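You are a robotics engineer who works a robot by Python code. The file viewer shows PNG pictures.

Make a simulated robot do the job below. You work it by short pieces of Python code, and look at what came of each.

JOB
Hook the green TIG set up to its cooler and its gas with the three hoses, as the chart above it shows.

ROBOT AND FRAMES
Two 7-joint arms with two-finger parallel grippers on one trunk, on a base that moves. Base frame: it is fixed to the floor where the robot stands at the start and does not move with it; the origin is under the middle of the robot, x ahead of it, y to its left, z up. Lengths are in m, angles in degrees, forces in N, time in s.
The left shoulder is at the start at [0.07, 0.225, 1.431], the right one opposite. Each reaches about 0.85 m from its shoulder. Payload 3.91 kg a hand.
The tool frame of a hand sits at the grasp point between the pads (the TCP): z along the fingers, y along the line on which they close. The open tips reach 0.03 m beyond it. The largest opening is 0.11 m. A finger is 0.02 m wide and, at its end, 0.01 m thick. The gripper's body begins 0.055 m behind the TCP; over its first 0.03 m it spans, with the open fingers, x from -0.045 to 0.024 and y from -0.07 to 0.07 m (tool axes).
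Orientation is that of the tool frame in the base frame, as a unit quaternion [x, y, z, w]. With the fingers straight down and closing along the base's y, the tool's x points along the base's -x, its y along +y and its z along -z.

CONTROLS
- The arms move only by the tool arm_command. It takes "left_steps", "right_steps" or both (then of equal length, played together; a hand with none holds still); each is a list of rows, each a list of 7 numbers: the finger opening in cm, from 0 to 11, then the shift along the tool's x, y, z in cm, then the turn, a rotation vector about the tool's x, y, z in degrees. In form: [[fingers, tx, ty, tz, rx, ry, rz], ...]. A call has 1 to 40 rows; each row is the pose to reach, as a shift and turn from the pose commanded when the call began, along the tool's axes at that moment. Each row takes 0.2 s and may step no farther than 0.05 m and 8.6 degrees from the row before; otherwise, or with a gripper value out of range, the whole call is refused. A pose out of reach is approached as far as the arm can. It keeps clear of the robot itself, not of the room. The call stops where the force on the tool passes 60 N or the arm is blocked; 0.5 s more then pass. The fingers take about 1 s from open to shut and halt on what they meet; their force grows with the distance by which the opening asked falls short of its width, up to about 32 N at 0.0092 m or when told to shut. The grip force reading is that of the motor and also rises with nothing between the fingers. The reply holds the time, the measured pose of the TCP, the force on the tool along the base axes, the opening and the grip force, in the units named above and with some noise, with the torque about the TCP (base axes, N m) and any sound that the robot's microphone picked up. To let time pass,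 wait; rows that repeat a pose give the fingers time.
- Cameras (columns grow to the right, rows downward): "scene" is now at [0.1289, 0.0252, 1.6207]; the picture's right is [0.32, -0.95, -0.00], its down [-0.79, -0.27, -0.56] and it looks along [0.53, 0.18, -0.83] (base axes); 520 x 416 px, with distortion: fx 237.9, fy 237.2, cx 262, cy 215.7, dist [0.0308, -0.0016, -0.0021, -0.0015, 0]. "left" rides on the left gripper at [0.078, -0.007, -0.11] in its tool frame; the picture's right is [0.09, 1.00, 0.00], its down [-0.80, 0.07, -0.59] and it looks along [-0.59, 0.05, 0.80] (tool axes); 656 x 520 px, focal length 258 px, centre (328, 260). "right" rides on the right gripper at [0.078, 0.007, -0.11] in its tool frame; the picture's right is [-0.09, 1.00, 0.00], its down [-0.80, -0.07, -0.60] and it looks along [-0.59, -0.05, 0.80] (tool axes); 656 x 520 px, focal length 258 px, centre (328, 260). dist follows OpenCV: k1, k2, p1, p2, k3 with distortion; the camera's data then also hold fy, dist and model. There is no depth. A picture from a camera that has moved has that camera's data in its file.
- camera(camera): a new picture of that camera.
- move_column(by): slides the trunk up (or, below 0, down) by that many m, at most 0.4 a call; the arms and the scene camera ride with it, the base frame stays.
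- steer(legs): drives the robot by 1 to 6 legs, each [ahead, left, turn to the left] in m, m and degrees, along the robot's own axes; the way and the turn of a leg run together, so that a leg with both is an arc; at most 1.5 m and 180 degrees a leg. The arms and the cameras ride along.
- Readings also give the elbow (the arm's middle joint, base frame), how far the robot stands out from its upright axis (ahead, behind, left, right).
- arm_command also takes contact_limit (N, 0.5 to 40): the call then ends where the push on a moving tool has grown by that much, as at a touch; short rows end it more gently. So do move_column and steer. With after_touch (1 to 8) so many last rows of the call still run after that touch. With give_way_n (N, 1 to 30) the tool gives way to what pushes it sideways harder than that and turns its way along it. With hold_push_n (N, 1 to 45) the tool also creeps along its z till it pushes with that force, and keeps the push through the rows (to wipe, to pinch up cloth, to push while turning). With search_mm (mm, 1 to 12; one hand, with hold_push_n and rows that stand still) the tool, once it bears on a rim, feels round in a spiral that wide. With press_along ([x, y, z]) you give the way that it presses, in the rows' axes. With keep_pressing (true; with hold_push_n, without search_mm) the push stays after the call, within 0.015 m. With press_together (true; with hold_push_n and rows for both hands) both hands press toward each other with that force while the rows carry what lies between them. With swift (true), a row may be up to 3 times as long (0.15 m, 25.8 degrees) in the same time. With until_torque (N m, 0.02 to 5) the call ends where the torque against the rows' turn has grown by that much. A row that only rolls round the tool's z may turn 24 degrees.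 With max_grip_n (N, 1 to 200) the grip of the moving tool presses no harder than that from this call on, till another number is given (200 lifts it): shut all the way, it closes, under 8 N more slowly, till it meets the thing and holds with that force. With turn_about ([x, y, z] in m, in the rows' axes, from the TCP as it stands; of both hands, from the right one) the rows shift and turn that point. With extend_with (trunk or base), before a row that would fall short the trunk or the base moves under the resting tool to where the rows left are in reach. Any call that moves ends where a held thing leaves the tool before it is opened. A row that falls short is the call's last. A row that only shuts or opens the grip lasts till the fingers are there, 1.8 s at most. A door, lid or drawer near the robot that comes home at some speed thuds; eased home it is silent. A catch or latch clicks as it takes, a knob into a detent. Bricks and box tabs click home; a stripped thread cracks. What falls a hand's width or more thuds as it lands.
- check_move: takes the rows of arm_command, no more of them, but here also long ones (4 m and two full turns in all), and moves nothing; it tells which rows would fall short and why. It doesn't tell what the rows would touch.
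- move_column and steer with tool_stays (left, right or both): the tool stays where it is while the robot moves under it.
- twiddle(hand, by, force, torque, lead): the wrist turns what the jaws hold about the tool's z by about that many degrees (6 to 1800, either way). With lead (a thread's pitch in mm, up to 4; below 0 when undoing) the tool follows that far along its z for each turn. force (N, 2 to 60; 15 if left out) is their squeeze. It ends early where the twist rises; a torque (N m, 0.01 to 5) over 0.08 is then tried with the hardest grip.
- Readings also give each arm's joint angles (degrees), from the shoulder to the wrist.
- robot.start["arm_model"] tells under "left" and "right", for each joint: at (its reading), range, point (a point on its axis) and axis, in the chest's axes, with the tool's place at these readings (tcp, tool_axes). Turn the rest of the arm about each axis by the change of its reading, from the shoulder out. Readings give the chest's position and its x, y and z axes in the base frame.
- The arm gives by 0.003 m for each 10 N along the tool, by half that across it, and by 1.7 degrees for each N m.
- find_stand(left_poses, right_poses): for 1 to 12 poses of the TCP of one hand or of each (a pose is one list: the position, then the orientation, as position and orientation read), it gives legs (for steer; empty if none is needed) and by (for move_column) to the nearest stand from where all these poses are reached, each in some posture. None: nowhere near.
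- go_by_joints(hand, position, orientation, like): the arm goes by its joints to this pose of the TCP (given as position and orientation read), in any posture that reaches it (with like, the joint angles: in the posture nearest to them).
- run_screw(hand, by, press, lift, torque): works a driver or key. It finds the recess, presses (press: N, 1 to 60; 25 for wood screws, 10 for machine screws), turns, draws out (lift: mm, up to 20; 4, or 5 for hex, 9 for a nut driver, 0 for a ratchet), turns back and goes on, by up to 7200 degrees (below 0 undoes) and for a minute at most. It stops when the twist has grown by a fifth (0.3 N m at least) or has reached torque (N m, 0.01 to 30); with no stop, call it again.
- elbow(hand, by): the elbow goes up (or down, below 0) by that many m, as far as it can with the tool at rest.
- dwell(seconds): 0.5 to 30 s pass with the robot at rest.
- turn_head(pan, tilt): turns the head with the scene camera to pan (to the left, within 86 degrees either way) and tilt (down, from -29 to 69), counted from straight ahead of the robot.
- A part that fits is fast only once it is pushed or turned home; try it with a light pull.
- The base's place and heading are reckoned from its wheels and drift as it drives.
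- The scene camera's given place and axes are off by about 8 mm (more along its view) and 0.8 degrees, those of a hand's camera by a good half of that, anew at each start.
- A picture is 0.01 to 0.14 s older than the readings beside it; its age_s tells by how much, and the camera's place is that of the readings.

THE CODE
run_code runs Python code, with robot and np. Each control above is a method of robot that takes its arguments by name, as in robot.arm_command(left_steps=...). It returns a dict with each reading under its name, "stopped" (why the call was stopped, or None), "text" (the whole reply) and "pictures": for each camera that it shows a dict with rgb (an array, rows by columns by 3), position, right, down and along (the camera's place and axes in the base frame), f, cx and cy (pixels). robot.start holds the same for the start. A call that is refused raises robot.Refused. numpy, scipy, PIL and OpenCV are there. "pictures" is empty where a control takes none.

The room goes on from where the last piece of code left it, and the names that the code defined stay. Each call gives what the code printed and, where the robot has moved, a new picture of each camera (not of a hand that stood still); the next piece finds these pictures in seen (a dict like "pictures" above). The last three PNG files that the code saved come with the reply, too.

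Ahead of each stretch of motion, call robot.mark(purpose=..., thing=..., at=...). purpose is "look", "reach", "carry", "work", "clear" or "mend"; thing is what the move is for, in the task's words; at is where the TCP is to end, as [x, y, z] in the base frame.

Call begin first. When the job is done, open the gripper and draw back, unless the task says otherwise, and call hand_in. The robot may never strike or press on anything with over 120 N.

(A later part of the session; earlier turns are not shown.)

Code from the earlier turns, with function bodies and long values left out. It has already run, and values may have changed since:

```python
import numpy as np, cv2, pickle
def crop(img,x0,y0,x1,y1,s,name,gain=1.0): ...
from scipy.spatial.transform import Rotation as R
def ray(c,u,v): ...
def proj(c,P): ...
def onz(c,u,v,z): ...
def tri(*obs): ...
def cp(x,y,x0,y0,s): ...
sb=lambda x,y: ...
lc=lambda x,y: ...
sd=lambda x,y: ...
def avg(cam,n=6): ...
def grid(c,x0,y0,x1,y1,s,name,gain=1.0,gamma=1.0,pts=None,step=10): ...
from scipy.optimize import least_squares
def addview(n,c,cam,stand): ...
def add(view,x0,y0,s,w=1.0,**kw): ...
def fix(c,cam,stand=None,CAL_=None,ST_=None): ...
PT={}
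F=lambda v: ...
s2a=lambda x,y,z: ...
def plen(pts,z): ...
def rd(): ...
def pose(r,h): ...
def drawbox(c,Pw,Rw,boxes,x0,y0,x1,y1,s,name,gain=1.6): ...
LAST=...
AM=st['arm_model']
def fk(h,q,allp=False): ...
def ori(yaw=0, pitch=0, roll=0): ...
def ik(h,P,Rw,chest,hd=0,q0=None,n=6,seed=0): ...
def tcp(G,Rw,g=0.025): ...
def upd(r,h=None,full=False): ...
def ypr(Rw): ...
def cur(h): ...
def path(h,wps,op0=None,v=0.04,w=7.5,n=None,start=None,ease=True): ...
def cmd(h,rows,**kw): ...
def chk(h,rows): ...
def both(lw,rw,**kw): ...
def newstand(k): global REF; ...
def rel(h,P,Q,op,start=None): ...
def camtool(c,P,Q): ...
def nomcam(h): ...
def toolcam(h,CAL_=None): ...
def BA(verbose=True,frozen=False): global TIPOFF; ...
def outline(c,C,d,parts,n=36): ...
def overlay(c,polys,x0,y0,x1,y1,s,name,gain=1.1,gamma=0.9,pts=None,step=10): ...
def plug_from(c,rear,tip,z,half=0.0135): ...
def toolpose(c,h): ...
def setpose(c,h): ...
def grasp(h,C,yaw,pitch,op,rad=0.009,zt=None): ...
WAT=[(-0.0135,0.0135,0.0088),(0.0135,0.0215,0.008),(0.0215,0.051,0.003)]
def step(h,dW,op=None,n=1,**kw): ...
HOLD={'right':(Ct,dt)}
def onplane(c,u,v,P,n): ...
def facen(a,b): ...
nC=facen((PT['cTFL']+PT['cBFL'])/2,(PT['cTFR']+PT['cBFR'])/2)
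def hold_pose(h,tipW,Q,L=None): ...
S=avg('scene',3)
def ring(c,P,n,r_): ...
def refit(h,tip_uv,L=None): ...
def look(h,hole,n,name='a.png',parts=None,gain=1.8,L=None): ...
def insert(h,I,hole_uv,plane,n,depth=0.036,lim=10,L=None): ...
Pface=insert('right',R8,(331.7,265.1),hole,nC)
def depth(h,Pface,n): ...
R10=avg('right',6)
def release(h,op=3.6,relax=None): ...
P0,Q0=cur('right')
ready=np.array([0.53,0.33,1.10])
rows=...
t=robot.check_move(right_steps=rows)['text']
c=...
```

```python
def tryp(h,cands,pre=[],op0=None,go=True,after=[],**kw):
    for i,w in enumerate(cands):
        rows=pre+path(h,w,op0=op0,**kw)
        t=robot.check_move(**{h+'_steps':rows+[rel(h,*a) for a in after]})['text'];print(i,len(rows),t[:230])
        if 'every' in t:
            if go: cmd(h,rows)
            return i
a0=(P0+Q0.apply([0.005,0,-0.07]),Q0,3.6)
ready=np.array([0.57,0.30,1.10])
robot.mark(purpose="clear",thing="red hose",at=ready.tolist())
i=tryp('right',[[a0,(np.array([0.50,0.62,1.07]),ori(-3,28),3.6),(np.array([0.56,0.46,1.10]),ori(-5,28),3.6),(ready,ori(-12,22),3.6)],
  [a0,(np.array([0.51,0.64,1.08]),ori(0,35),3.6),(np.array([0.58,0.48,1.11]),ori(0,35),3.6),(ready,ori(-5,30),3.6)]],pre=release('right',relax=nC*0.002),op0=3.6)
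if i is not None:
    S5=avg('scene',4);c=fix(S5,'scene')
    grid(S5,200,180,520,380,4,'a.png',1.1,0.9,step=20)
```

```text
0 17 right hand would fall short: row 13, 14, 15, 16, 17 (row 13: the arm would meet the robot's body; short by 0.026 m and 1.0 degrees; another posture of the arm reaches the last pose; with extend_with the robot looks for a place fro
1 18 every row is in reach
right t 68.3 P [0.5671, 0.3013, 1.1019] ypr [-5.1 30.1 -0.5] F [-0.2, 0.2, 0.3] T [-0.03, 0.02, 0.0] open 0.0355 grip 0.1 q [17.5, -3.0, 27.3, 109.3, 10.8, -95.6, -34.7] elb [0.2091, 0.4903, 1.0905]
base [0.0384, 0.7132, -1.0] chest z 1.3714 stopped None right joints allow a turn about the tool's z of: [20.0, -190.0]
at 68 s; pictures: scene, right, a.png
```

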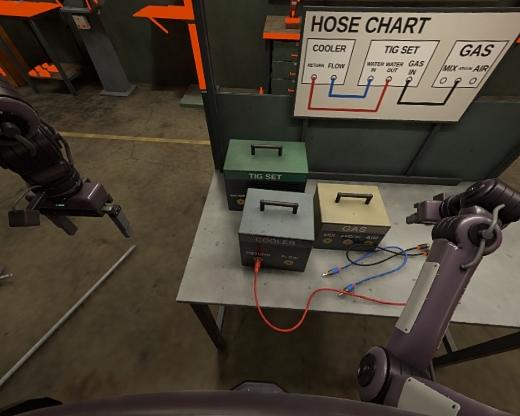

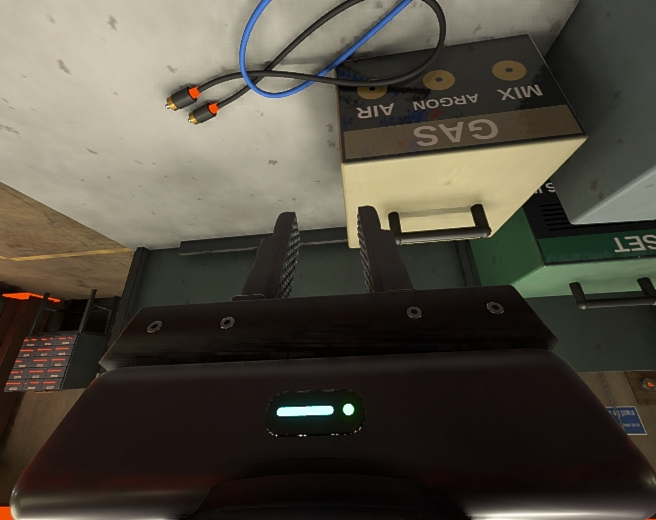

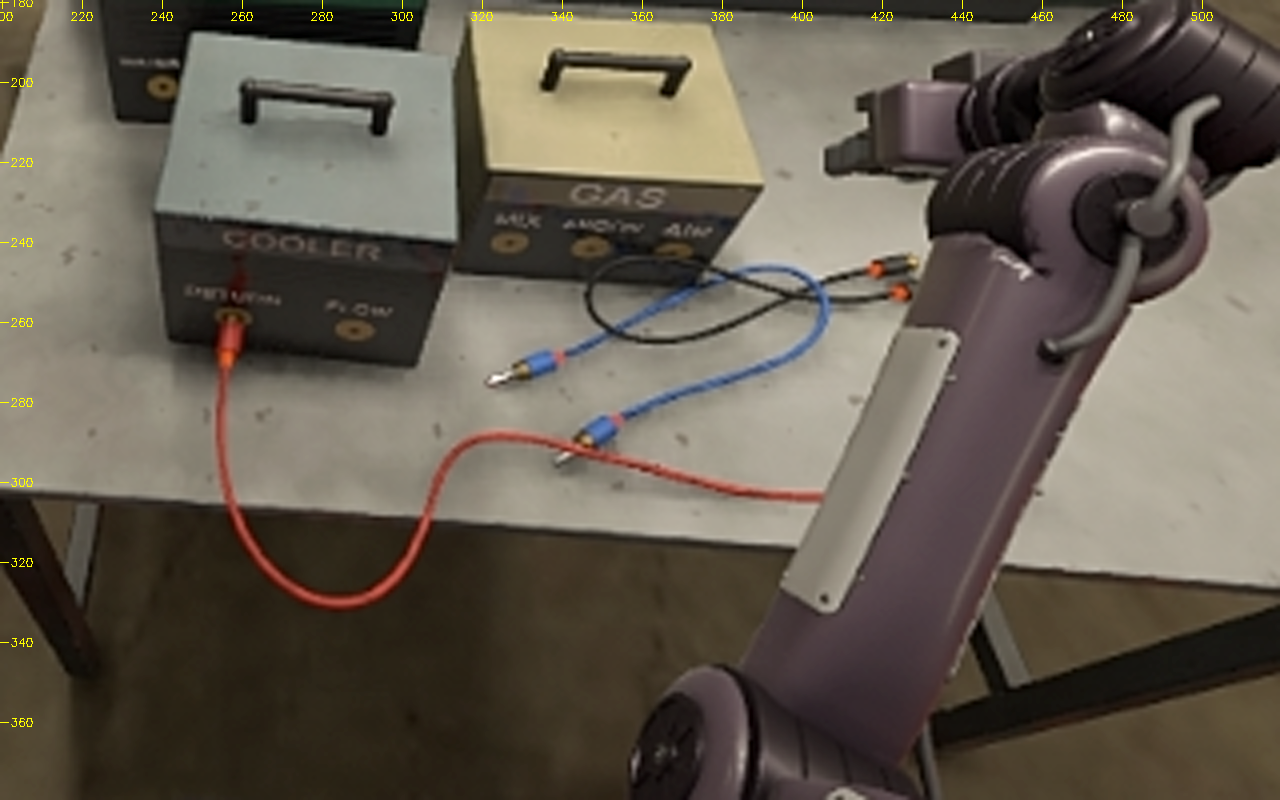

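```python
c=fix(S,'scene')
C2,yaw2=plug_from(c,cp(960,495,200,180,4),cp(1040,491,200,180,4),0.829)
sh=np.array([0,0.40,0]); Qg=ori(yaw2,22); T=tcp([C2[0],C2[1],0.829],Qg,0.027)
pre=T-Qg.apply([0,0,0.06])
sh2=np.array([-0.11,0.10,0])
seq=[(np.array([0.47,0.40,1.10])+sh,ori(-50,10)),(pre+sh,Qg),(T+sh,Qg),(np.array([0.42,0.30,1.08])+sh,ori(-70,20)),(np.array([0.42,0.62,1.10])+sh,ori(-20,20)),
     (np.array([0.55,0.90,1.10])+sh2,ori(0,20)),(np.array([0.72,0.85,1.08])+sh2,ori(-10,20)),(np.array([0.745,0.715,1.05])+sh2,ori(-3,20)),(np.array([0.745,0.715,0.905])+sh2,ori(-3,20)),(np.array([0.79,0.712,0.905])+sh2,ori(-3,20))]
print(robot.check_move(left_steps=[rel('left',P,Q,3.4) for P,Q in seq])['text'])
```

```text
rear [0.4519 0.155  0.829 ] tip [0.4574 0.092  0.829 ] len 0.0632 yaw -85.0
left hand would fall short: row 2, 3, 4, 5, 8, 9, 10 (row 2: joint 1, 2 at its end (1 is at the shoulder); short by 0.291 m and 37.0 degrees; another posture of the arm reaches the last pose; with extend_with the robot looks for a place from which the rows are in reach)
at 68 s; pictures: scene
```

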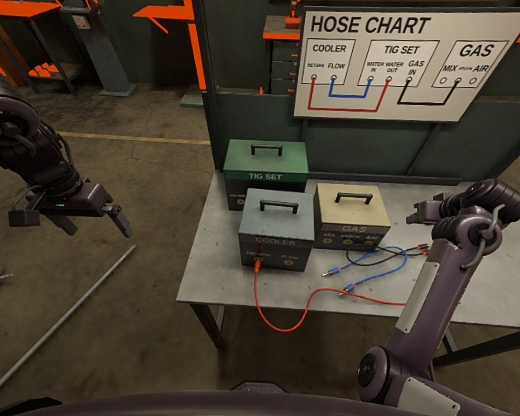

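```python
def follow(h,q,seq,chest,verbose=True):
    rg=np.array(AM[h]['range']);mid=rg.mean(1);half=(rg[:,1]-rg[:,0])/2;out=[]
    for P,Q in seq:
        Pl=np.array(P)-chest;Ml=Q.as_matrix();q0=q.copy()
        def f(q):
            p_,M=fk(h,q);return np.r_[(p_-Pl)*1000,R.from_matrix(M@Ml.T).as_rotvec()*300,1.0*((q-mid)/half)**3,0.004*(q-q0)]
        so=least_squares(f,np.clip(q,rg[:,0]+1,rg[:,1]-1),bounds=(rg[:,0],rg[:,1]),max_nfev=30);q=so.x;out.append(q)
        if verbose: print(round(np.linalg.norm(so.fun[:6]),1),np.round(q),'elbow',np.round(fk(h,q,True)[2][3]+chest,2))
    return out
ch=np.array(LAST['chest position']);print(ch)
s0=[(np.array([0.50,0.88,1.15]),ori(-45,15))]+seq
for q0 in ([40,50,-60,100,-30,-40,60],[30,40,20,100,-30,-90,0],[60,60,-100,100,-60,30,60]):
    print(q0);follow('left',np.array(q0,float),s0,ch)
```

```text
[0.0438 0.712  1.3714]
[40, 50, -60, 100, -30, -40, 60]
0.0 [ 110.   53. -107.  117.  -69.    5.  110.] elbow [0.29 1.17 1.43]
0.0 [ 107.   35. -113.  116.  -64.    3.  120.] elbow [0.35 1.1  1.44]
0.0 [ 64.   4. -99.  75. -51. -15.  67.] elbow [0.38 0.94 1.24]
0.0 [ 52.  -2. -91.  60. -48. -20.  52.] elbow [0.34 0.91 1.19]
0.1 [ 84.  30. -92. 118. -68. -13. 104.] elbow [0.38 1.07 1.34]
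0.0 [ 62.  92. -68. 134. -66. -11. 110.] elbow [0.12 1.24 1.37]
0.0 [ 85.  80. -90. 133. -74. -19. 140.] elbow [0.18 1.23 1.37]
0.0 [  91.   51. -100.   95.  -65.  -11.  122.] elbow [0.31 1.16 1.37]
0.0 [ 87.  26. -99.  81. -67. -17. 140.] elbow [0.39 1.05 1.35]
0.0 [ 61.  22. -85.  65. -53. -31. 117.] elbow [0.36 1.03 1.24]
0.0 [ 58.  14. -72.  48. -52. -34. 100.] elbow [0.36 0.99 1.22]
[30, 40, 20, 100, -30, -90, 0]
40.1 [   8.  -11.   -1.  124.    0. -115.  -44.] elbow [0.17 0.88 1.08]
20.2 [   3.   -7.  -16.  121.    0. -115.  -34.] elbow [0.15 0.9  1.08]
0.0 [  6. -16. -26.  79. -33. -77. -25.] elbow [0.16 0.84 1.09]
0.0 [ 14. -13. -34.  63. -34. -64. -17.] elbow [0.2  0.86 1.09]
0.0 [  -1.   -6.  -34.  122.   20. -110.  -55.] elbow [0.12 0.89 1.07]
0.0 [  -6.   -5.   17.  136.   23. -115.  -58.] elbow [0.1  0.92 1.07]
0.0 [  -8.   11.    2.  135.   33. -110.  -28.] elbow [0.09 1.   1.08]
0.0 [  20.    2.   -4.  100.   30. -102.  -35.] elbow [0.23 0.95 1.1 ]
0.0 [ 25.  -1. -23.  88.  29. -94.  -9.] elbow [0.25 0.92 1.11]
0.0 [ 19.  -1. -18.  73.   1. -72.  15.] elbow [0.23 0.92 1.1 ]
0.0 [ 30.  -1. -19.  59.  -8. -68.  23.] elbow [0.27 0.92 1.12]
[60, 60, -100, 100, -60, 30, 60]
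0.0 [ 109.   53. -107.  117.  -70.    5.  110.] elbow [0.29 1.17 1.43]
0.0 [ 107.   35. -113.  116.  -64.    3.  120.] elbow [0.35 1.1  1.44]
0.0 [ 64.   4. -99.  75. -51. -15.  67.] elbow [0.38 0.94 1.24]
0.0 [ 52.  -2. -91.  60. -48. -20.  52.] elbow [0.34 0.91 1.19]
0.1 [ 84.  30. -92. 118. -68. -13. 104.] elbow [0.38 1.07 1.34]
0.0 [ 62.  92. -68. 134. -66. -11. 110.] elbow [0.12 1.24 1.37]
0.0 [ 85.  80. -90. 133. -74. -19. 140.] elbow [0.18 1.23 1.37]
0.0 [  91.   51. -100.   95.  -65.  -11.  122.] elbow [0.31 1.16 1.37]
0.0 [ 87.  26. -99.  81. -67. -17. 140.] elbow [0.39 1.05 1.35]
0.0 [ 61.  22. -85.  65. -53. -31. 117.] elbow [0.36 1.03 1.24]
0.0 [ 58.  14. -72.  48. -52. -34. 100.] elbow [0.36 0.99 1.22]
at 68 s; pictures: none, as the robot has not moved
```

```python
robot.mark(purpose="reach",thing="red hose",at=T.tolist())
upd(robot.steer(legs=[[0.007,-0.42,1.0]]))
Pj=np.array([0.455,0.27,1.15]);Qj=ori(-75,16)
r=robot.go_by_joints(hand='left',position=Pj.tolist(),orientation=Qj.as_quat().tolist(),like=[100,35,-110,112,-64,0,105]);upd(r,'left')
S6=avg('scene',4);L4=avg('left',4)
grid(L4,150,0,520,300,3,'a.png',2.0,0.7,step=20)
```

```text
left t 71.6 P [0.4722, 0.6556, 1.1675] ypr [ 0.3 -0.   0. ] F [-0.1, -0.3, 0.1] T [-0.01, 0.04, -0.04] open 0.1098 grip 0.1 q [-32.4, 119.2, 29.4, 111.4, -74.6, 20.2, 129.4] elb [0.2103, 0.7752, 1.4938]
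right t 71.6 P [0.5814, -0.1087, 1.1018] ypr [-3.8 30.1 -0.5] F [-0.5, -0.6, -0.3] T [0.03, 0.02, -0.02] open 0.0355 grip 0.0 q [17.5, -2.9, 27.2, 109.3, 10.8, -95.6, -34.6] elb [0.2224, 0.0732, 1.0905]
base [0.0452, 0.2891, 0.6] chest z 1.3715 stopped None
left t 77.5 P [0.4544, 0.2701, 1.1504] ypr [-75.1  16.1  -0.1] F [-0.7, -0.1, 0.2] T [0.02, -0.03, 0.01] open 0.1098 grip 0.0 q [104.6, 24.1, -99.1, 113.0, -66.2, 6.9, 105.7] elb [0.3881, 0.6243, 1.4393]
base [0.0452, 0.2891, 0.6] chest z 1.3722 stopped None
at 78 s; pictures: scene, right, left, a.png
```

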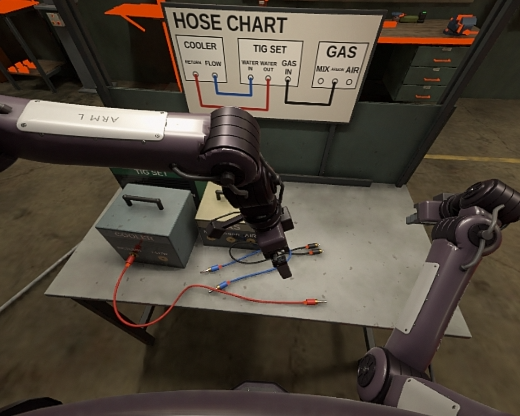

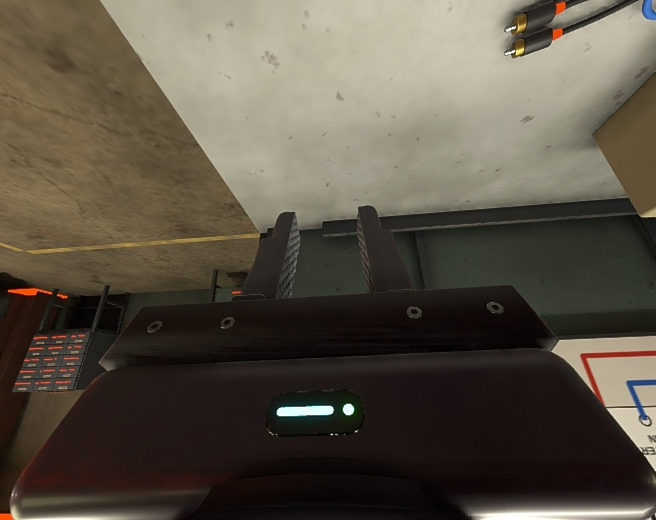

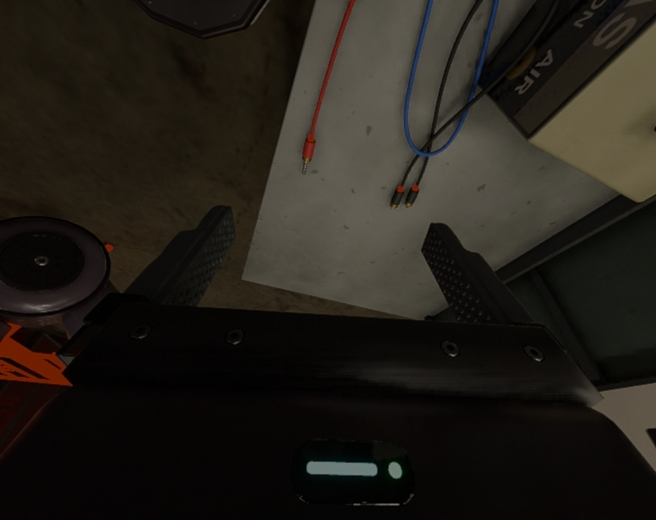

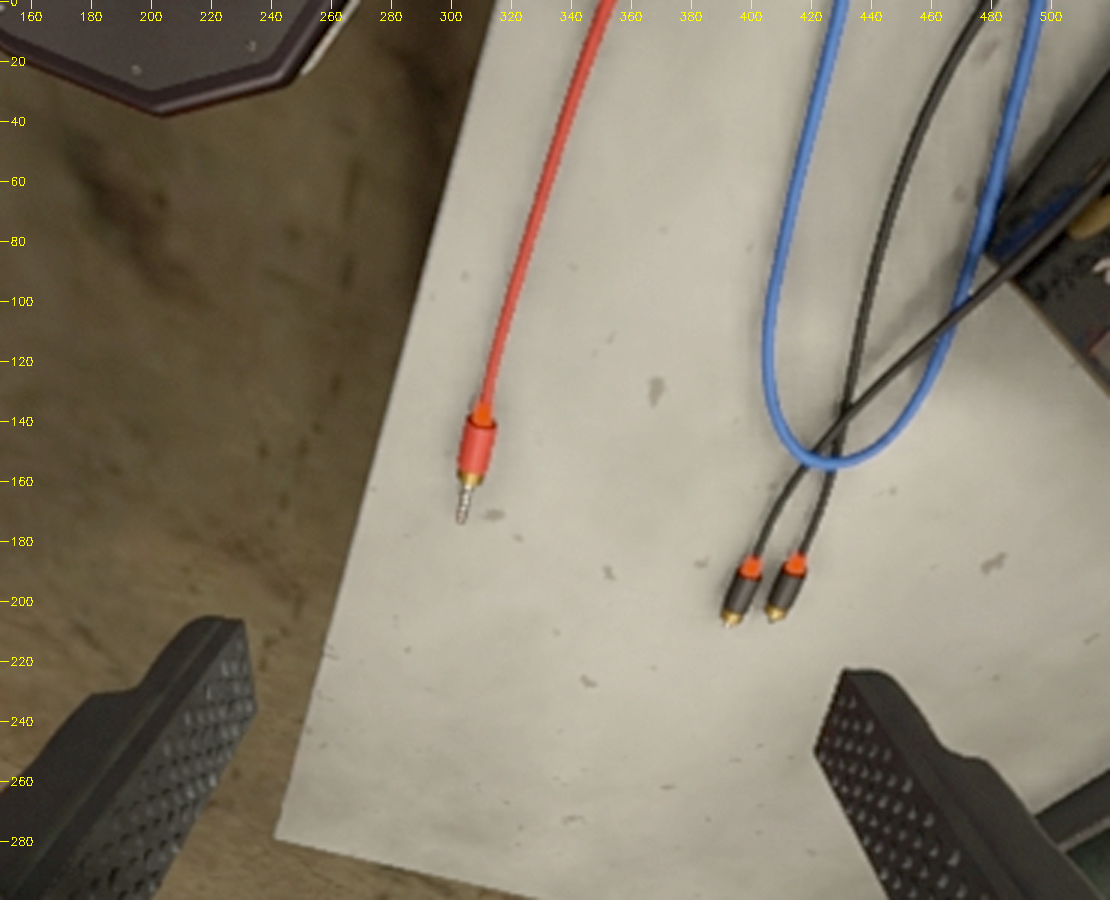

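```python
ZT=0.820
c=fix(L4,'left');setpose(L4,'left')
C2,yaw2=plug_from(c,cp(482,423,150,0,3),cp(461,520,150,0,3),ZT+0.009)
c=fix(S6,'scene');plug_from(c,(307.5,301.5),(326.5,301),ZT+0.009)
Qg=ori(yaw2,22); T=tcp([C2[0],C2[1],ZT+0.009],Qg,0.025); pre=T-Qg.apply([0,0,0.05])
i=tryp('left',[[(pre+[0,0.03,0.08],Qg,4.2),(pre,Qg,3.6)]],after=[(T,Qg,3.6)])
L5=avg('left',6);c=fix(L5,'left');setpose(L5,'left')
d=R.from_euler('z',yaw2,degrees=True).apply([1,0,0])
overlay(L5,outline(c,C2,d,WAT),270,150,390,260,9,'a.png',2.0,0.7)
```

```text
rear [0.4552 0.1563 0.829 ] tip [0.4604 0.0961 0.829 ] len 0.0604 yaw -85.1
rear [0.4538 0.1525 0.829 ] tip [0.4584 0.0926 0.829 ] len 0.0601 yaw -85.6
0 8 every row is in reach
left t 80.2 P [0.4565, 0.1727, 0.8975] ypr [-84.9  21.7   0.2] F [0.1, -0.6, 0.0] T [-0.01, -0.01, 0.01] open 0.0361 grip 0.1 q [75.9, 2.9, -117.8, 80.3, -37.9, -6.4, 79.9] elb [0.4009, 0.5155, 1.2899]
base [0.0452, 0.2891, 0.6] chest z 1.3718 stopped None left joints allow a turn about the tool's z of: [280.0, -160.0]
at 80 s; pictures: scene, left, a.png
```

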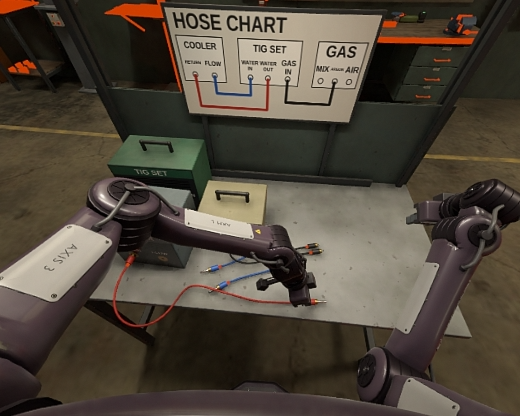

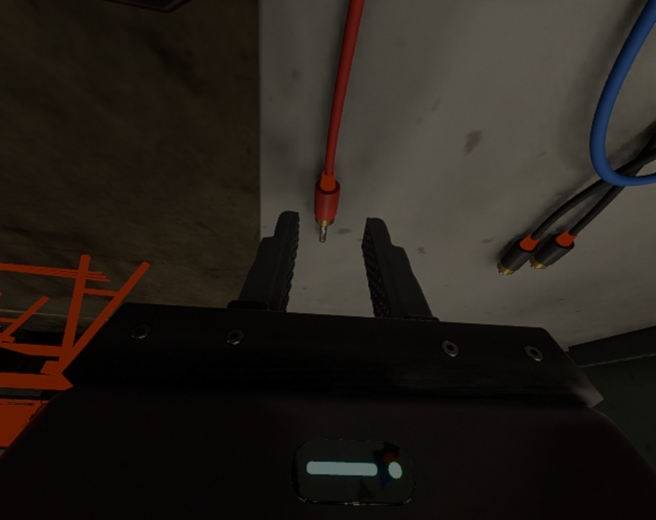

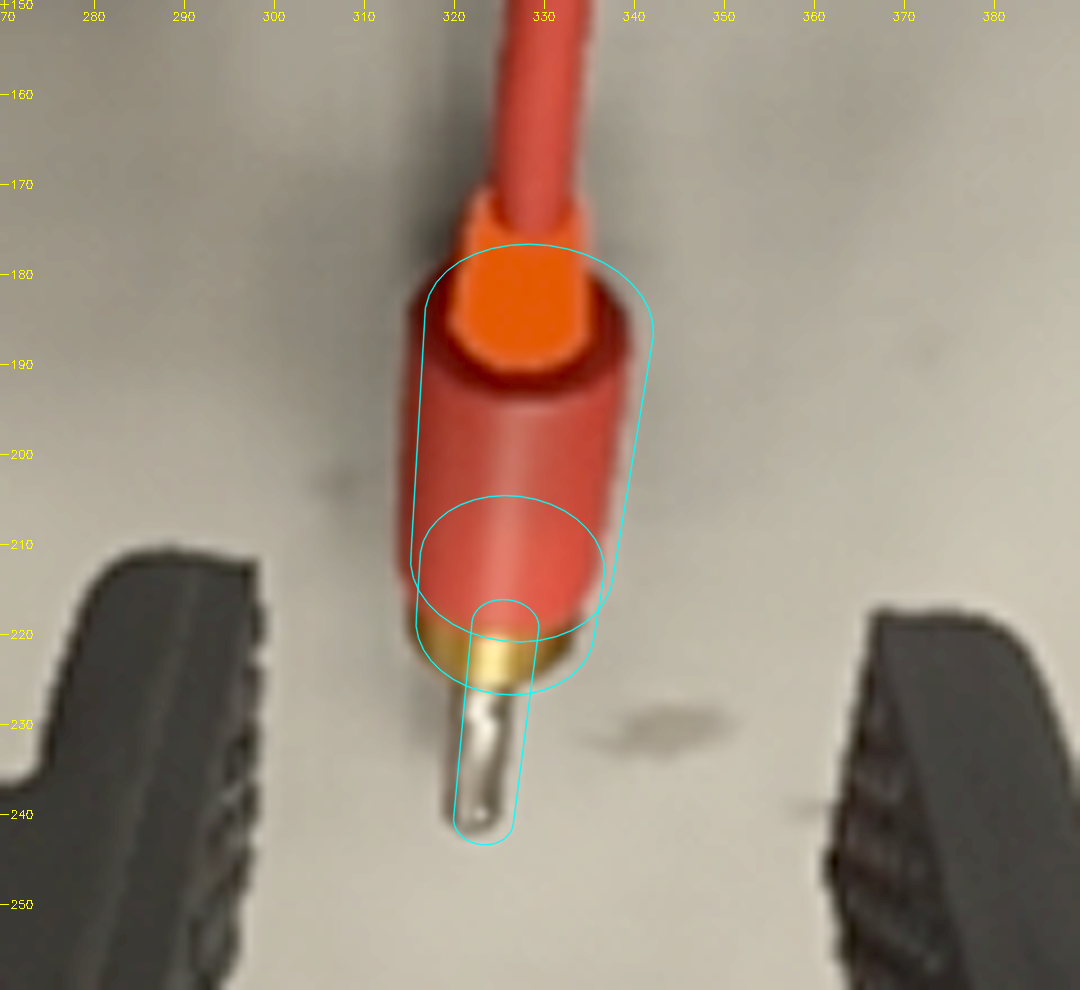

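```python
C2,yaw2=plug_from(c,(327.3,184.8),(322.2,239.3),ZT+0.009)
def grasp(h,C,yaw,pitch,op,rad=0.009,back=0.002,roll=0):
    Q=ori(yaw,pitch,roll); th=np.radians(pitch); d=R.from_euler('z',yaw,degrees=True).apply([1,0,0])
    g=0.0293-(rad-0.01*np.sin(th))/np.cos(th)
    G=np.array([C[0],C[1],ZT+rad])-back*d; T=tcp(G,Q,g)
    cmd(h,path(h,[(T+[0,0,0.007],Q,op)],v=0.03))
    P0,Q0=cur(h); lat=np.r_[(T-P0)[:2],0]; lat=lat if np.linalg.norm(lat)>0.0012 else lat*0
    n=int(np.ceil((P0[2]-T[2]+0.005)/0.002))
    rows=[[op]+(Q0.inv().apply(lat+[0,0,-0.002*k])*100).tolist()+[0,0,0] for k in range(1,n+1)]
    r=cmd(h,rows,contact_limit=2.5); print('expected',T)
    return T
def close(h,C,d):
    r=cmd(h,[[0,0,0,0,0,0,0]]); I=avg(h,6); P0,Q0=setpose(I,h)
    Ct=Q0.inv().apply(C-P0); Ct[1]=0; dt=Q0.inv().apply(d); dt[1]=0; dt/=np.linalg.norm(dt); HOLD[h]=(Ct,dt); print('hold',Ct,dt); return I
T=grasp('left',C2,yaw2,22,3.6)
if abs(LAST['left_position'][2]-T[2])<0.004:
    L6=close('left',C2,R.from_euler('z',yaw2,degrees=True).apply([1,0,0]))
    overlay(L6,outline(toolcam('left'),*HOLD['left'],WAT),270,180,390,300,8,'a.png',2.2,0.7)
```

```text
rear [0.4538 0.1564 0.829 ] tip [0.4596 0.0937 0.829 ] len 0.0629 yaw -84.7
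left t 81.2 P [0.4529, 0.1522, 0.855] ypr [-85.   22.1  -0.4] F [-0.5, 0.7, 0.3] T [0.01, -0.01, 0.02] open 0.0361 grip 0.0 q [69.5, -2.7, -119.3, 69.5, -34.9, -4.9, 76.4] elb [0.3916, 0.4883, 1.2587]
base [0.0452, 0.2891, 0.6] chest z 1.3718 stopped None left joints allow a turn about the tool's z of: [270.0, -170.0]
left t 82.7 P [0.4562, 0.1522, 0.8519] ypr [-84.9  22.   -0.5] F [0.2, 0.0, 0.0] T [0.02, 0.0, 0.0] open 0.0361 grip 0.0 q [69.1, -2.7, -119.5, 68.7, -34.7, -4.7, 75.9] elb [0.3899, 0.4841, 1.2577]
base [0.0452, 0.2891, 0.6] chest z 1.3718 stopped stopped in row 5 (left hand): the force on the tool changed by as much as was asked; the commanded pose now lies on the row's line, as far along as the tool got left joints allow a turn about the tool's z of: [270.0, -170.0] stopped in row 5 (left hand): the force on the tool changed by as much as was asked; the commanded pose now lies on the row's line, as far along as the tool got
expected [0.454  0.1537 0.8509]
left t 83.7 P [0.4561, 0.1522, 0.8521] ypr [-84.9  22.   -0.5] F [-0.1, -0.2, -0.3] T [-0.03, 0.02, 0.01] open 0.0166 grip 32.6 q [69.1, -2.8, -119.4, 68.6, -34.8, -4.6, 75.9] elb [0.3899, 0.4841, 1.2577]
base [0.0452, 0.2891, 0.6] chest z 1.3718 stopped None left joints allow a turn about the tool's z of: [270.0, -170.0]
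hold [-0.0003  0.      0.0262] [-0.9257  0.      0.3782]
at 84 s; pictures: scene, left, a.png
```

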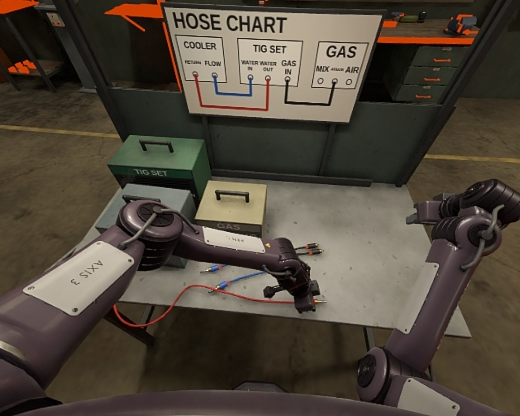

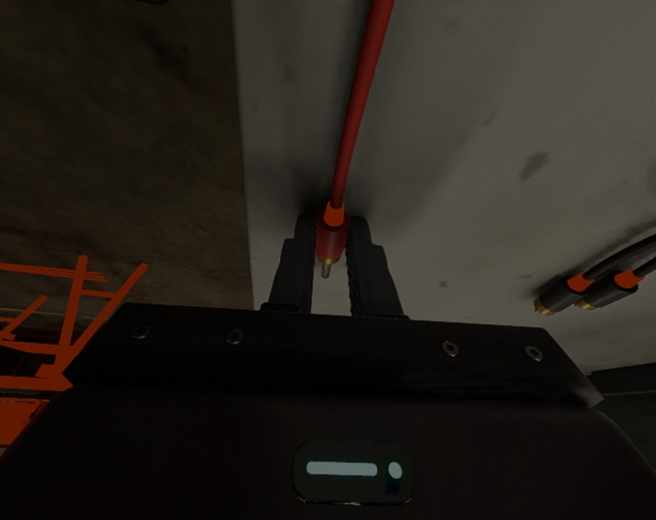

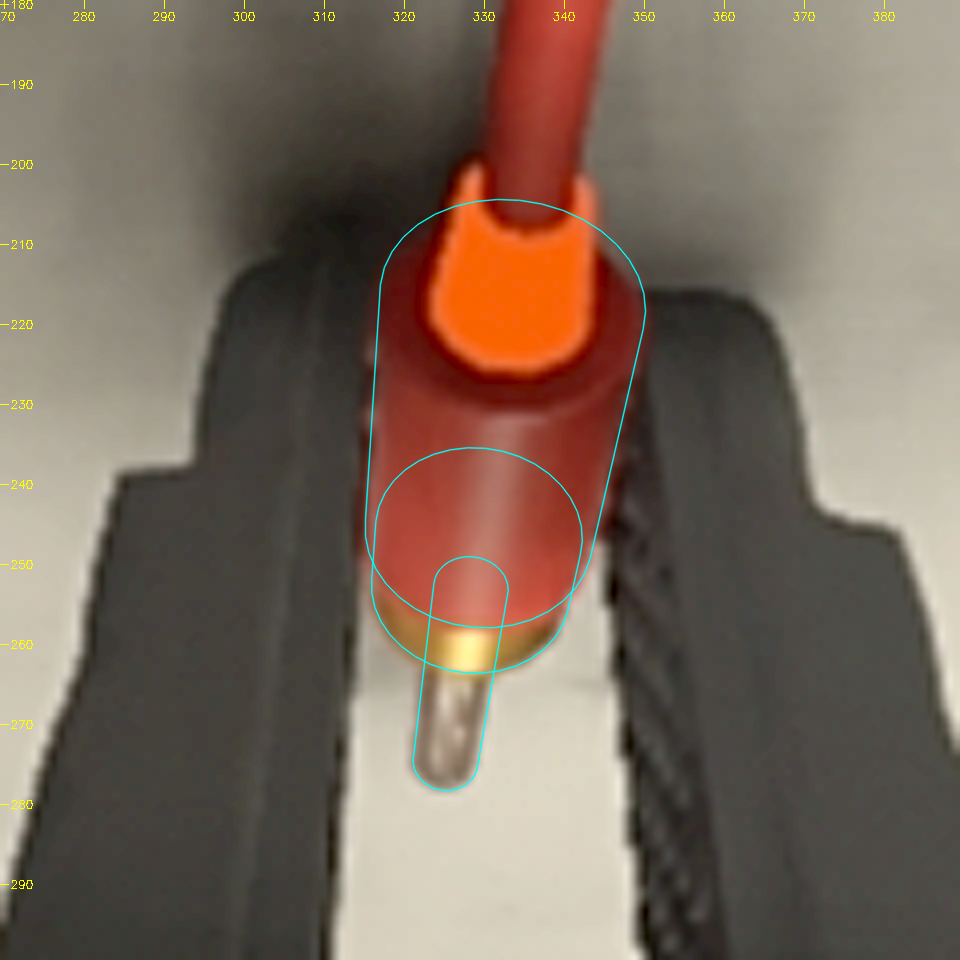

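```python
P0,Q0=cur('left')
robot.mark(purpose="carry",thing="red hose",at=[0.55,0.93,1.12])
i=tryp('left',[[(P0+[0,0.005,0.07],Q0,0),(np.array([0.445,0.28,1.05]),ori(-60,21),0),(np.array([0.445,0.60,1.12]),ori(-5,20),0)]])
if i is not None:
    upd(robot.steer(legs=[[0.0,0.22,0],[0.105,0.11,-0.6]]))
S7=avg('scene',6);c=fix(S7,'scene')
grid(S7,170,130,400,330,5,'a.png',1.2,0.8,pts=proj(c,np.array([PT[k] for k in('tTFR','tTBR','cTFL','cTFR','cBFL','cBFR','cTBR','ret','flow','mix','argon','gTFR','gTBR','gTBL','hL','hR','s1','s2','s3','tBFL')])),step=20)
```

```text
0 16 every row is in reach
left t 88.0 P [0.4439, 0.6014, 1.1161] ypr [-5.  20.2 -0. ] F [-1.0, 0.5, -0.5] T [-0.03, -0.05, -0.03] open 0.0166 grip 31.9 q [98.5, 86.0, -99.7, 133.3, -73.2, -13.9, 130.0] elb [0.1515, 0.8156, 1.3753]
base [0.0452, 0.2891, 0.6] chest z 1.3728 stopped None left joints allow a turn about the tool's z of: [300.0, -40.0]
left t 91.5 P [0.5546, 0.9229, 1.1153] ypr [-5.8 19.9 -0.1] F [0.2, -1.0, -0.4] T [-0.04, -0.01, -0.02] open 0.0166 grip 31.7 q [98.4, 86.0, -99.7, 133.3, -73.2, -13.8, 129.9] elb [0.2648, 1.1401, 1.3765]
right t 91.5 P [0.6818, 0.2135, 1.1018] ypr [-4.7 30.1 -0.6] F [-0.1, 0.5, 0.7] T [-0.01, -0.01, -0.03] open 0.0355 grip 0.0 q [17.4, -3.0, 27.3, 109.2, 10.7, -95.4, -34.5] elb [0.3247, 0.3981, 1.0939]
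base [0.1498, 0.6206, -0.7] chest z 1.3731 stopped None
at 92 s; pictures: scene, right, left, a.png
```

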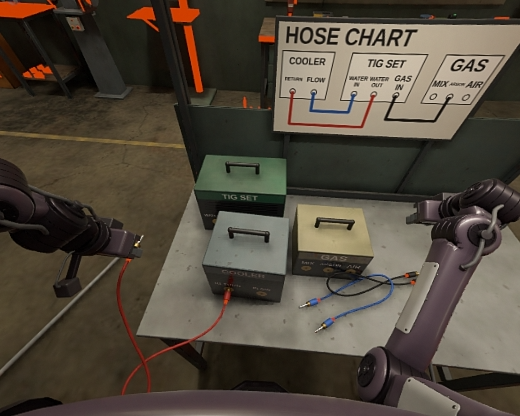

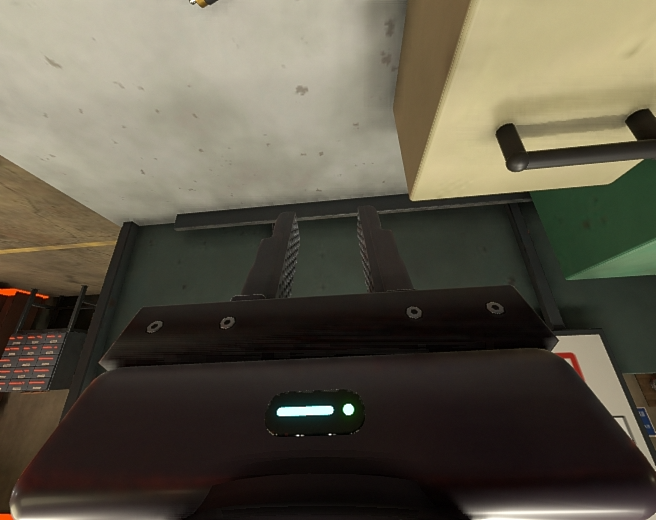

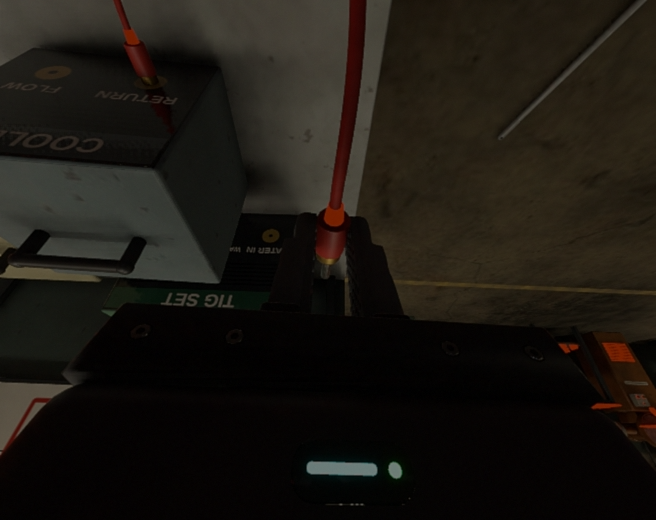

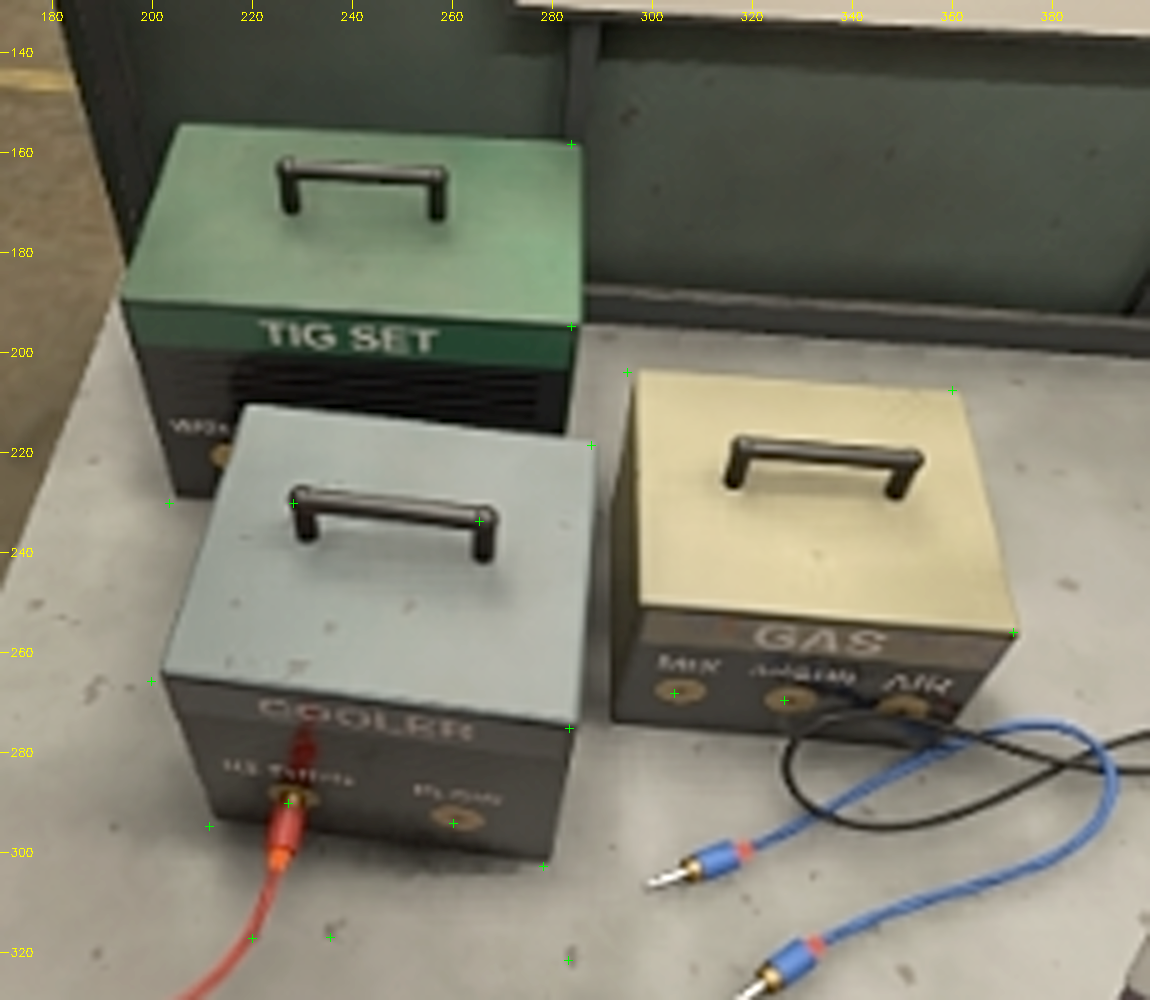

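```python
newstand(4)
addview('S7',S7,'scene',4)
add('S7',170,130,5,tTFL=(121,297),tTFR=(583,325),tTBR=(581,143),cTFL=(162,673),cTFR=(577,724),cTBR=(595,442),cBFL=(216,820),cBFR=(551,861),flow=(458,819),mix=(680,691),argon=(790,700),gTFR=(1020,631),gTBR=(961,391),gTBL=(636,370),gTFL=(639,605),hL=(302,498),hR=(485,519),s1=(574,957),s2=(336,930),tBFL=(177,497),ghL=(735,483),ghR=(897,493),thR=(437,215),gBFL=(611,719))
L7=avg('left',8);R11=avg('right',4)
grid(L7,0,20,340,320,4,'a.png',2.5,0.7,step=20)
grid(S7,90,220,260,416,5,'b.png',1.6,0.7,step=20)
```

```text
at 94 s; pictures: a.png, b.png
```

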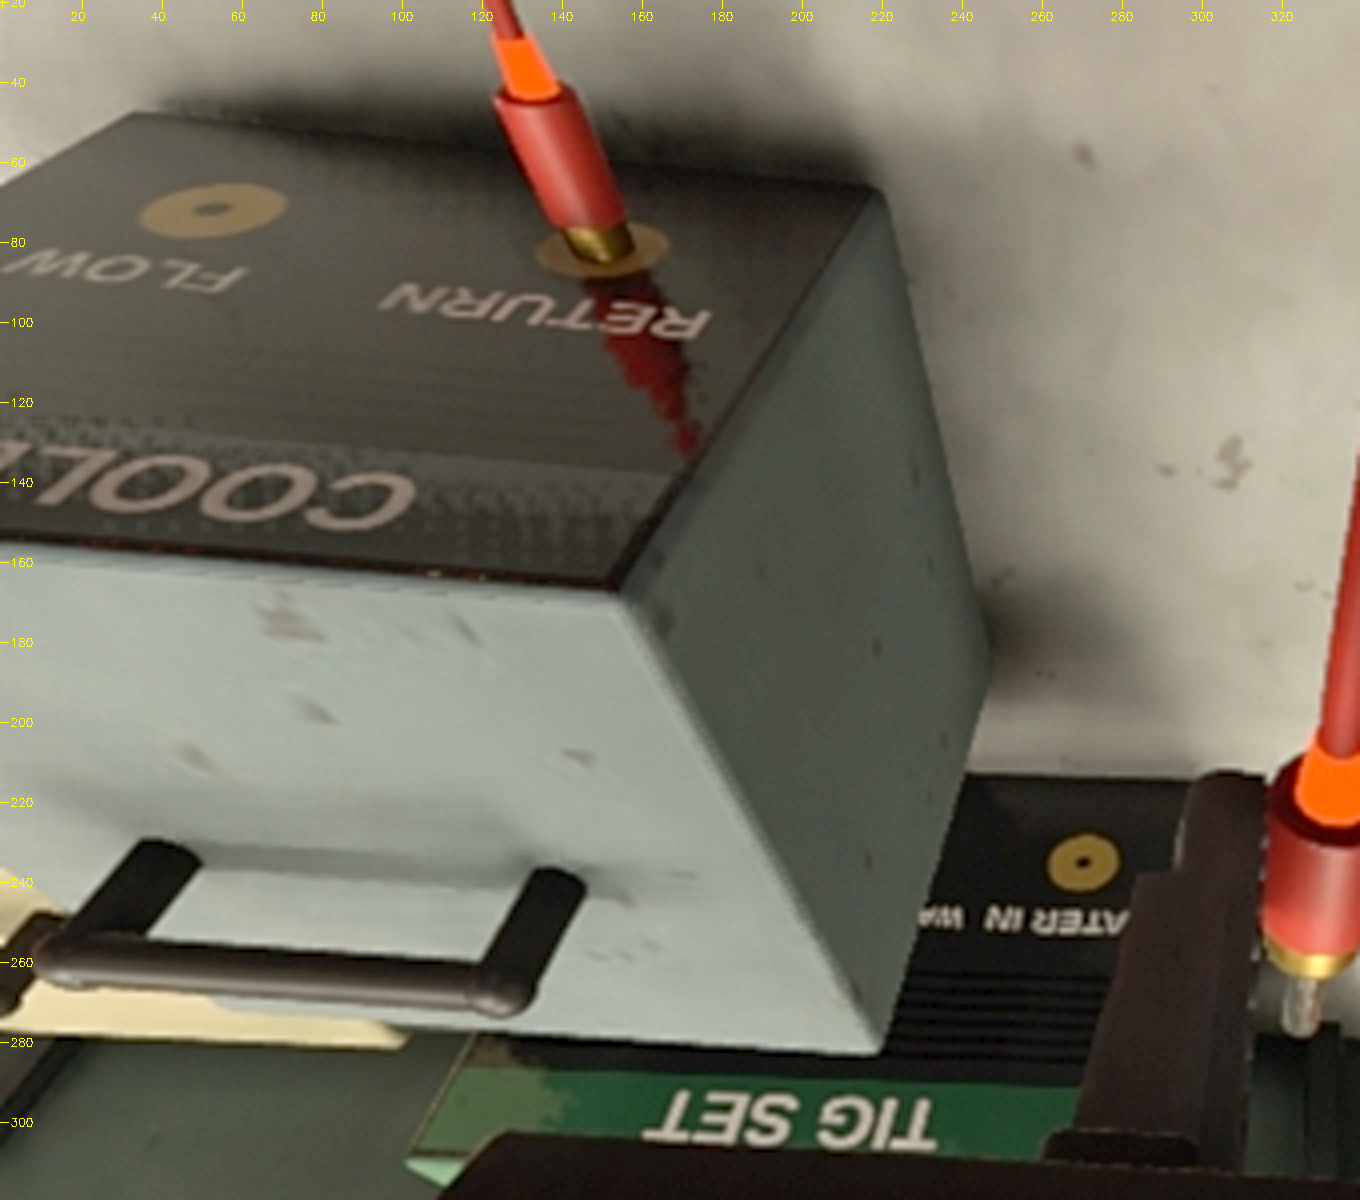

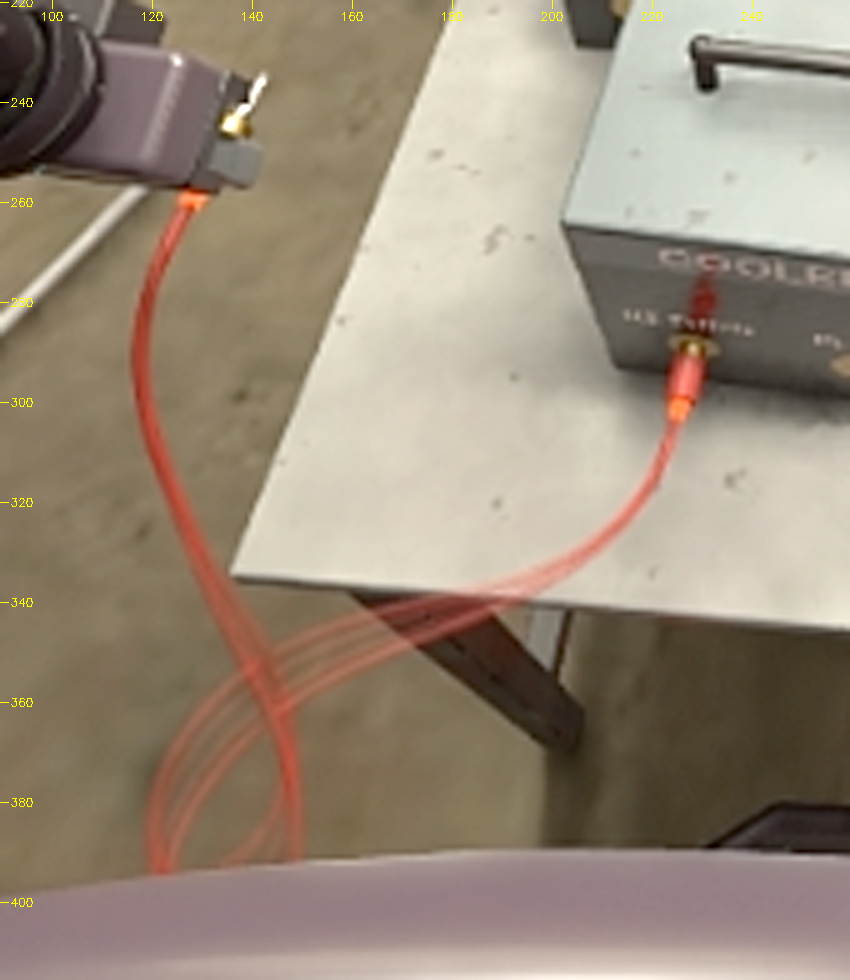

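```python
addview('L7',L7,'left',4)
add('L7',0,20,4,flow=(213,209),cBFR=(134,112),cBFL=(880,187),cTFL=(618,594),cTBL=(880,1054),hL=(501,987),hR=(70,958),tTFR=(405,1161),win=(1083,862))
add('S4',215,130,6,win=(152,427),cTBL=(196,342))
add('S7',170,130,5,cTBL=(246,404))
BA()
for n in('ret','flow','argon','cTFL','cTFR','cBFL','cBFR','cTBR','cTBL','tTFL','tTFR','tBFL','win','hL','hR','TFL','TFR','gTFL','gBFL'): print(n,PT[n])
Hc=(PT['hL']+PT['hR'])/2; e=PT['hL']-PT['hR']; hy=np.degrees(np.arctan2(e[1],e[0])); print(Hc,hy)
CO0={k:PT[k].copy() for k in('cTFL','cTFR','cTBR','cTBL','hL','hR','ret','flow')}
for yaw in(hy,hy-180):
  for pit in (0,15):
    Qh=ori(yaw,pit); Th=tcp(Hc,Qh,0.008)
    print(yaw,pit,robot.check_move(right_steps=[rel('right',[0.68,0.42,1.17],ori(yaw/2,20),4),rel('right',Th+[0,-0.02,0.07],Qh,4),rel('right',Th,Qh,4),rel('right',Th+[-0.15,0,0.015],Qh,4),rel('right',Th+[-0.15,0,0.08],Qh,4)])['text'][:200])
```

```text
S0 rms 0.44 [('TFL', [-1.9, -1.0]), ('TFR', [-1.4, -0.7])] dv [0.3 0.1 0. ] [-0.04 -0.02  0.02]
L0 rms 0.28 [] dv [ 0.2 -0.5  0.2] [ 0.04  0.   -0.02]
R0 rms 0.20 [] dv [ 0.1  0.4 -0.1] [-0.05 -0.04  0.27]
S2 rms 0.25 [] dv [ 0.  -0.1 -0.1] [0.01 0.03 0.07]
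L2 rms 0.34 [] dv [ 0.  -0.4  0.1] [ 0.03 -0.05  0.1 ]
R2 rms 0.30 [] dv [-0.   1.3 -1.2] [ 0.01 -0.05 -0.13]
S3 rms 0.31 [('gTFL', [-0.3, 1.5])] dv [-0.2  0.1  0.1] [ 0.03  0.01 -0.08]
L3 rms 0.37 [('b1', [-0.1, -1.6])] dv [-0.5  0.3  0.2] [-0.05  0.04  0.08]
R3 rms 0.25 [] dv [ 0.  -0.1  0.5] [-0.07  0.   -0.04]
R4 rms 0.20 [] dv [-0.2 -0.6 -0.5] [ 0.06 -0.01 -0.01]
S4 rms 0.21 [] dv [ 0.   0.1 -0. ] [-0.01  0.05  0.01]
R7 rms 0.06 [] dv [ 0.  -0.7  0.4] [0.07 0.03 0.01]
S7 rms 0.21 [] dv [-0.1 -0.1 -0. ] [ 0.01 -0.04 -0.02]
L7 rms 0.26 [] dv [ 0.   0.5 -0.4] [ 0.03 -0.02 -0.12]
tips right [[0.5, 0.5], [0.5, -0.0], [-0.4, -0.4], [-0.1, -0.9], [-0.5, 0.0], [-0.4, 0.9], [0.4, 0.0]]
tips left [[0.3, -0.2], [-0.3, 0.9], [-0.0, -0.4], [0.1, -0.2]]
scene [  3.2   3.4 -11.2] [0.12 0.94 0.15]
left [-1.5 -0.8  8.8] [ 0.33 -0.1   0.08]
right [ 1.4  3.4 -1.4] [ 0.07 -0.4  -0.1 ]
tipoff [-0.5563  1.3759 -0.8136] table 0.819588590283054
stand 0 [-8.2 -8.1] -1.03
stand 1 [ 1.1 -2.5] -0.68
stand 2 [ 1.6 -4.8] -0.74
stand 3 [4.2 1. ] -0.41
ret [0.5666 0.7221 0.8799]
flow [0.5566 0.6222 0.8802]
argon [0.6422 0.4112 0.8803]
cTFL [0.5739 0.7795 1.0178]
cTFR [0.5527 0.5638 1.0176]
cBFL [0.5737 0.7795 0.8227]
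cBFR [0.5527 0.5645 0.8226]
cTBR [0.7347 0.5451 1.0228]
cTBL [0.7604 0.7624 1.0195]
tTFL [0.839  0.8541 1.0312]
tTFR [0.8206 0.5543 1.038 ]
tBFL [0.8302 0.8507 0.8229]
win [0.8228 0.7989 0.8821]
hL [0.6622 0.7126 1.0556]
hR [0.6513 0.6117 1.0567]
TFL [0.4492 0.9801 0.8191]
TFR [ 0.3807 -0.3169  0.8165]
gTFL [0.6498 0.5197 0.9776]
gBFL [0.653  0.52   0.8202]
[0.6567 0.6621 1.0561] 83.86993107690857
83.86993107690857 0 right hand would fall short: row 1, 2, 3, 4, 5 (row 1: joint 6 at its end (1 is at the shoulder); short by 0.05 m and 11.0 degrees; another posture of the arm reaches the last pose; with extend_with t
83.86993107690857 15 right hand would fall short: row 1, 2, 3, 4, 5 (row 1: joint 6 at its end (1 is at the shoulder); short by 0.05 m and 11.0 degrees; another posture of the arm reaches the last pose; with extend_with t
-96.13006892309143 0 right hand would fall short: row 1, 2, 3, 4, 5 (row 1: the arm would meet the robot's body; short by 0.193 m and 39.0 degrees; another posture of the arm reaches the last pose; with extend_with the ro
-96.13006892309143 15 right hand would fall short: row 1, 2, 3, 4, 5 (row 1: the arm would meet the robot's body; short by 0.193 m and 39.0 degrees; another posture of the arm reaches the last pose; with extend_with the ro
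at 94 s; pictures: scene
```

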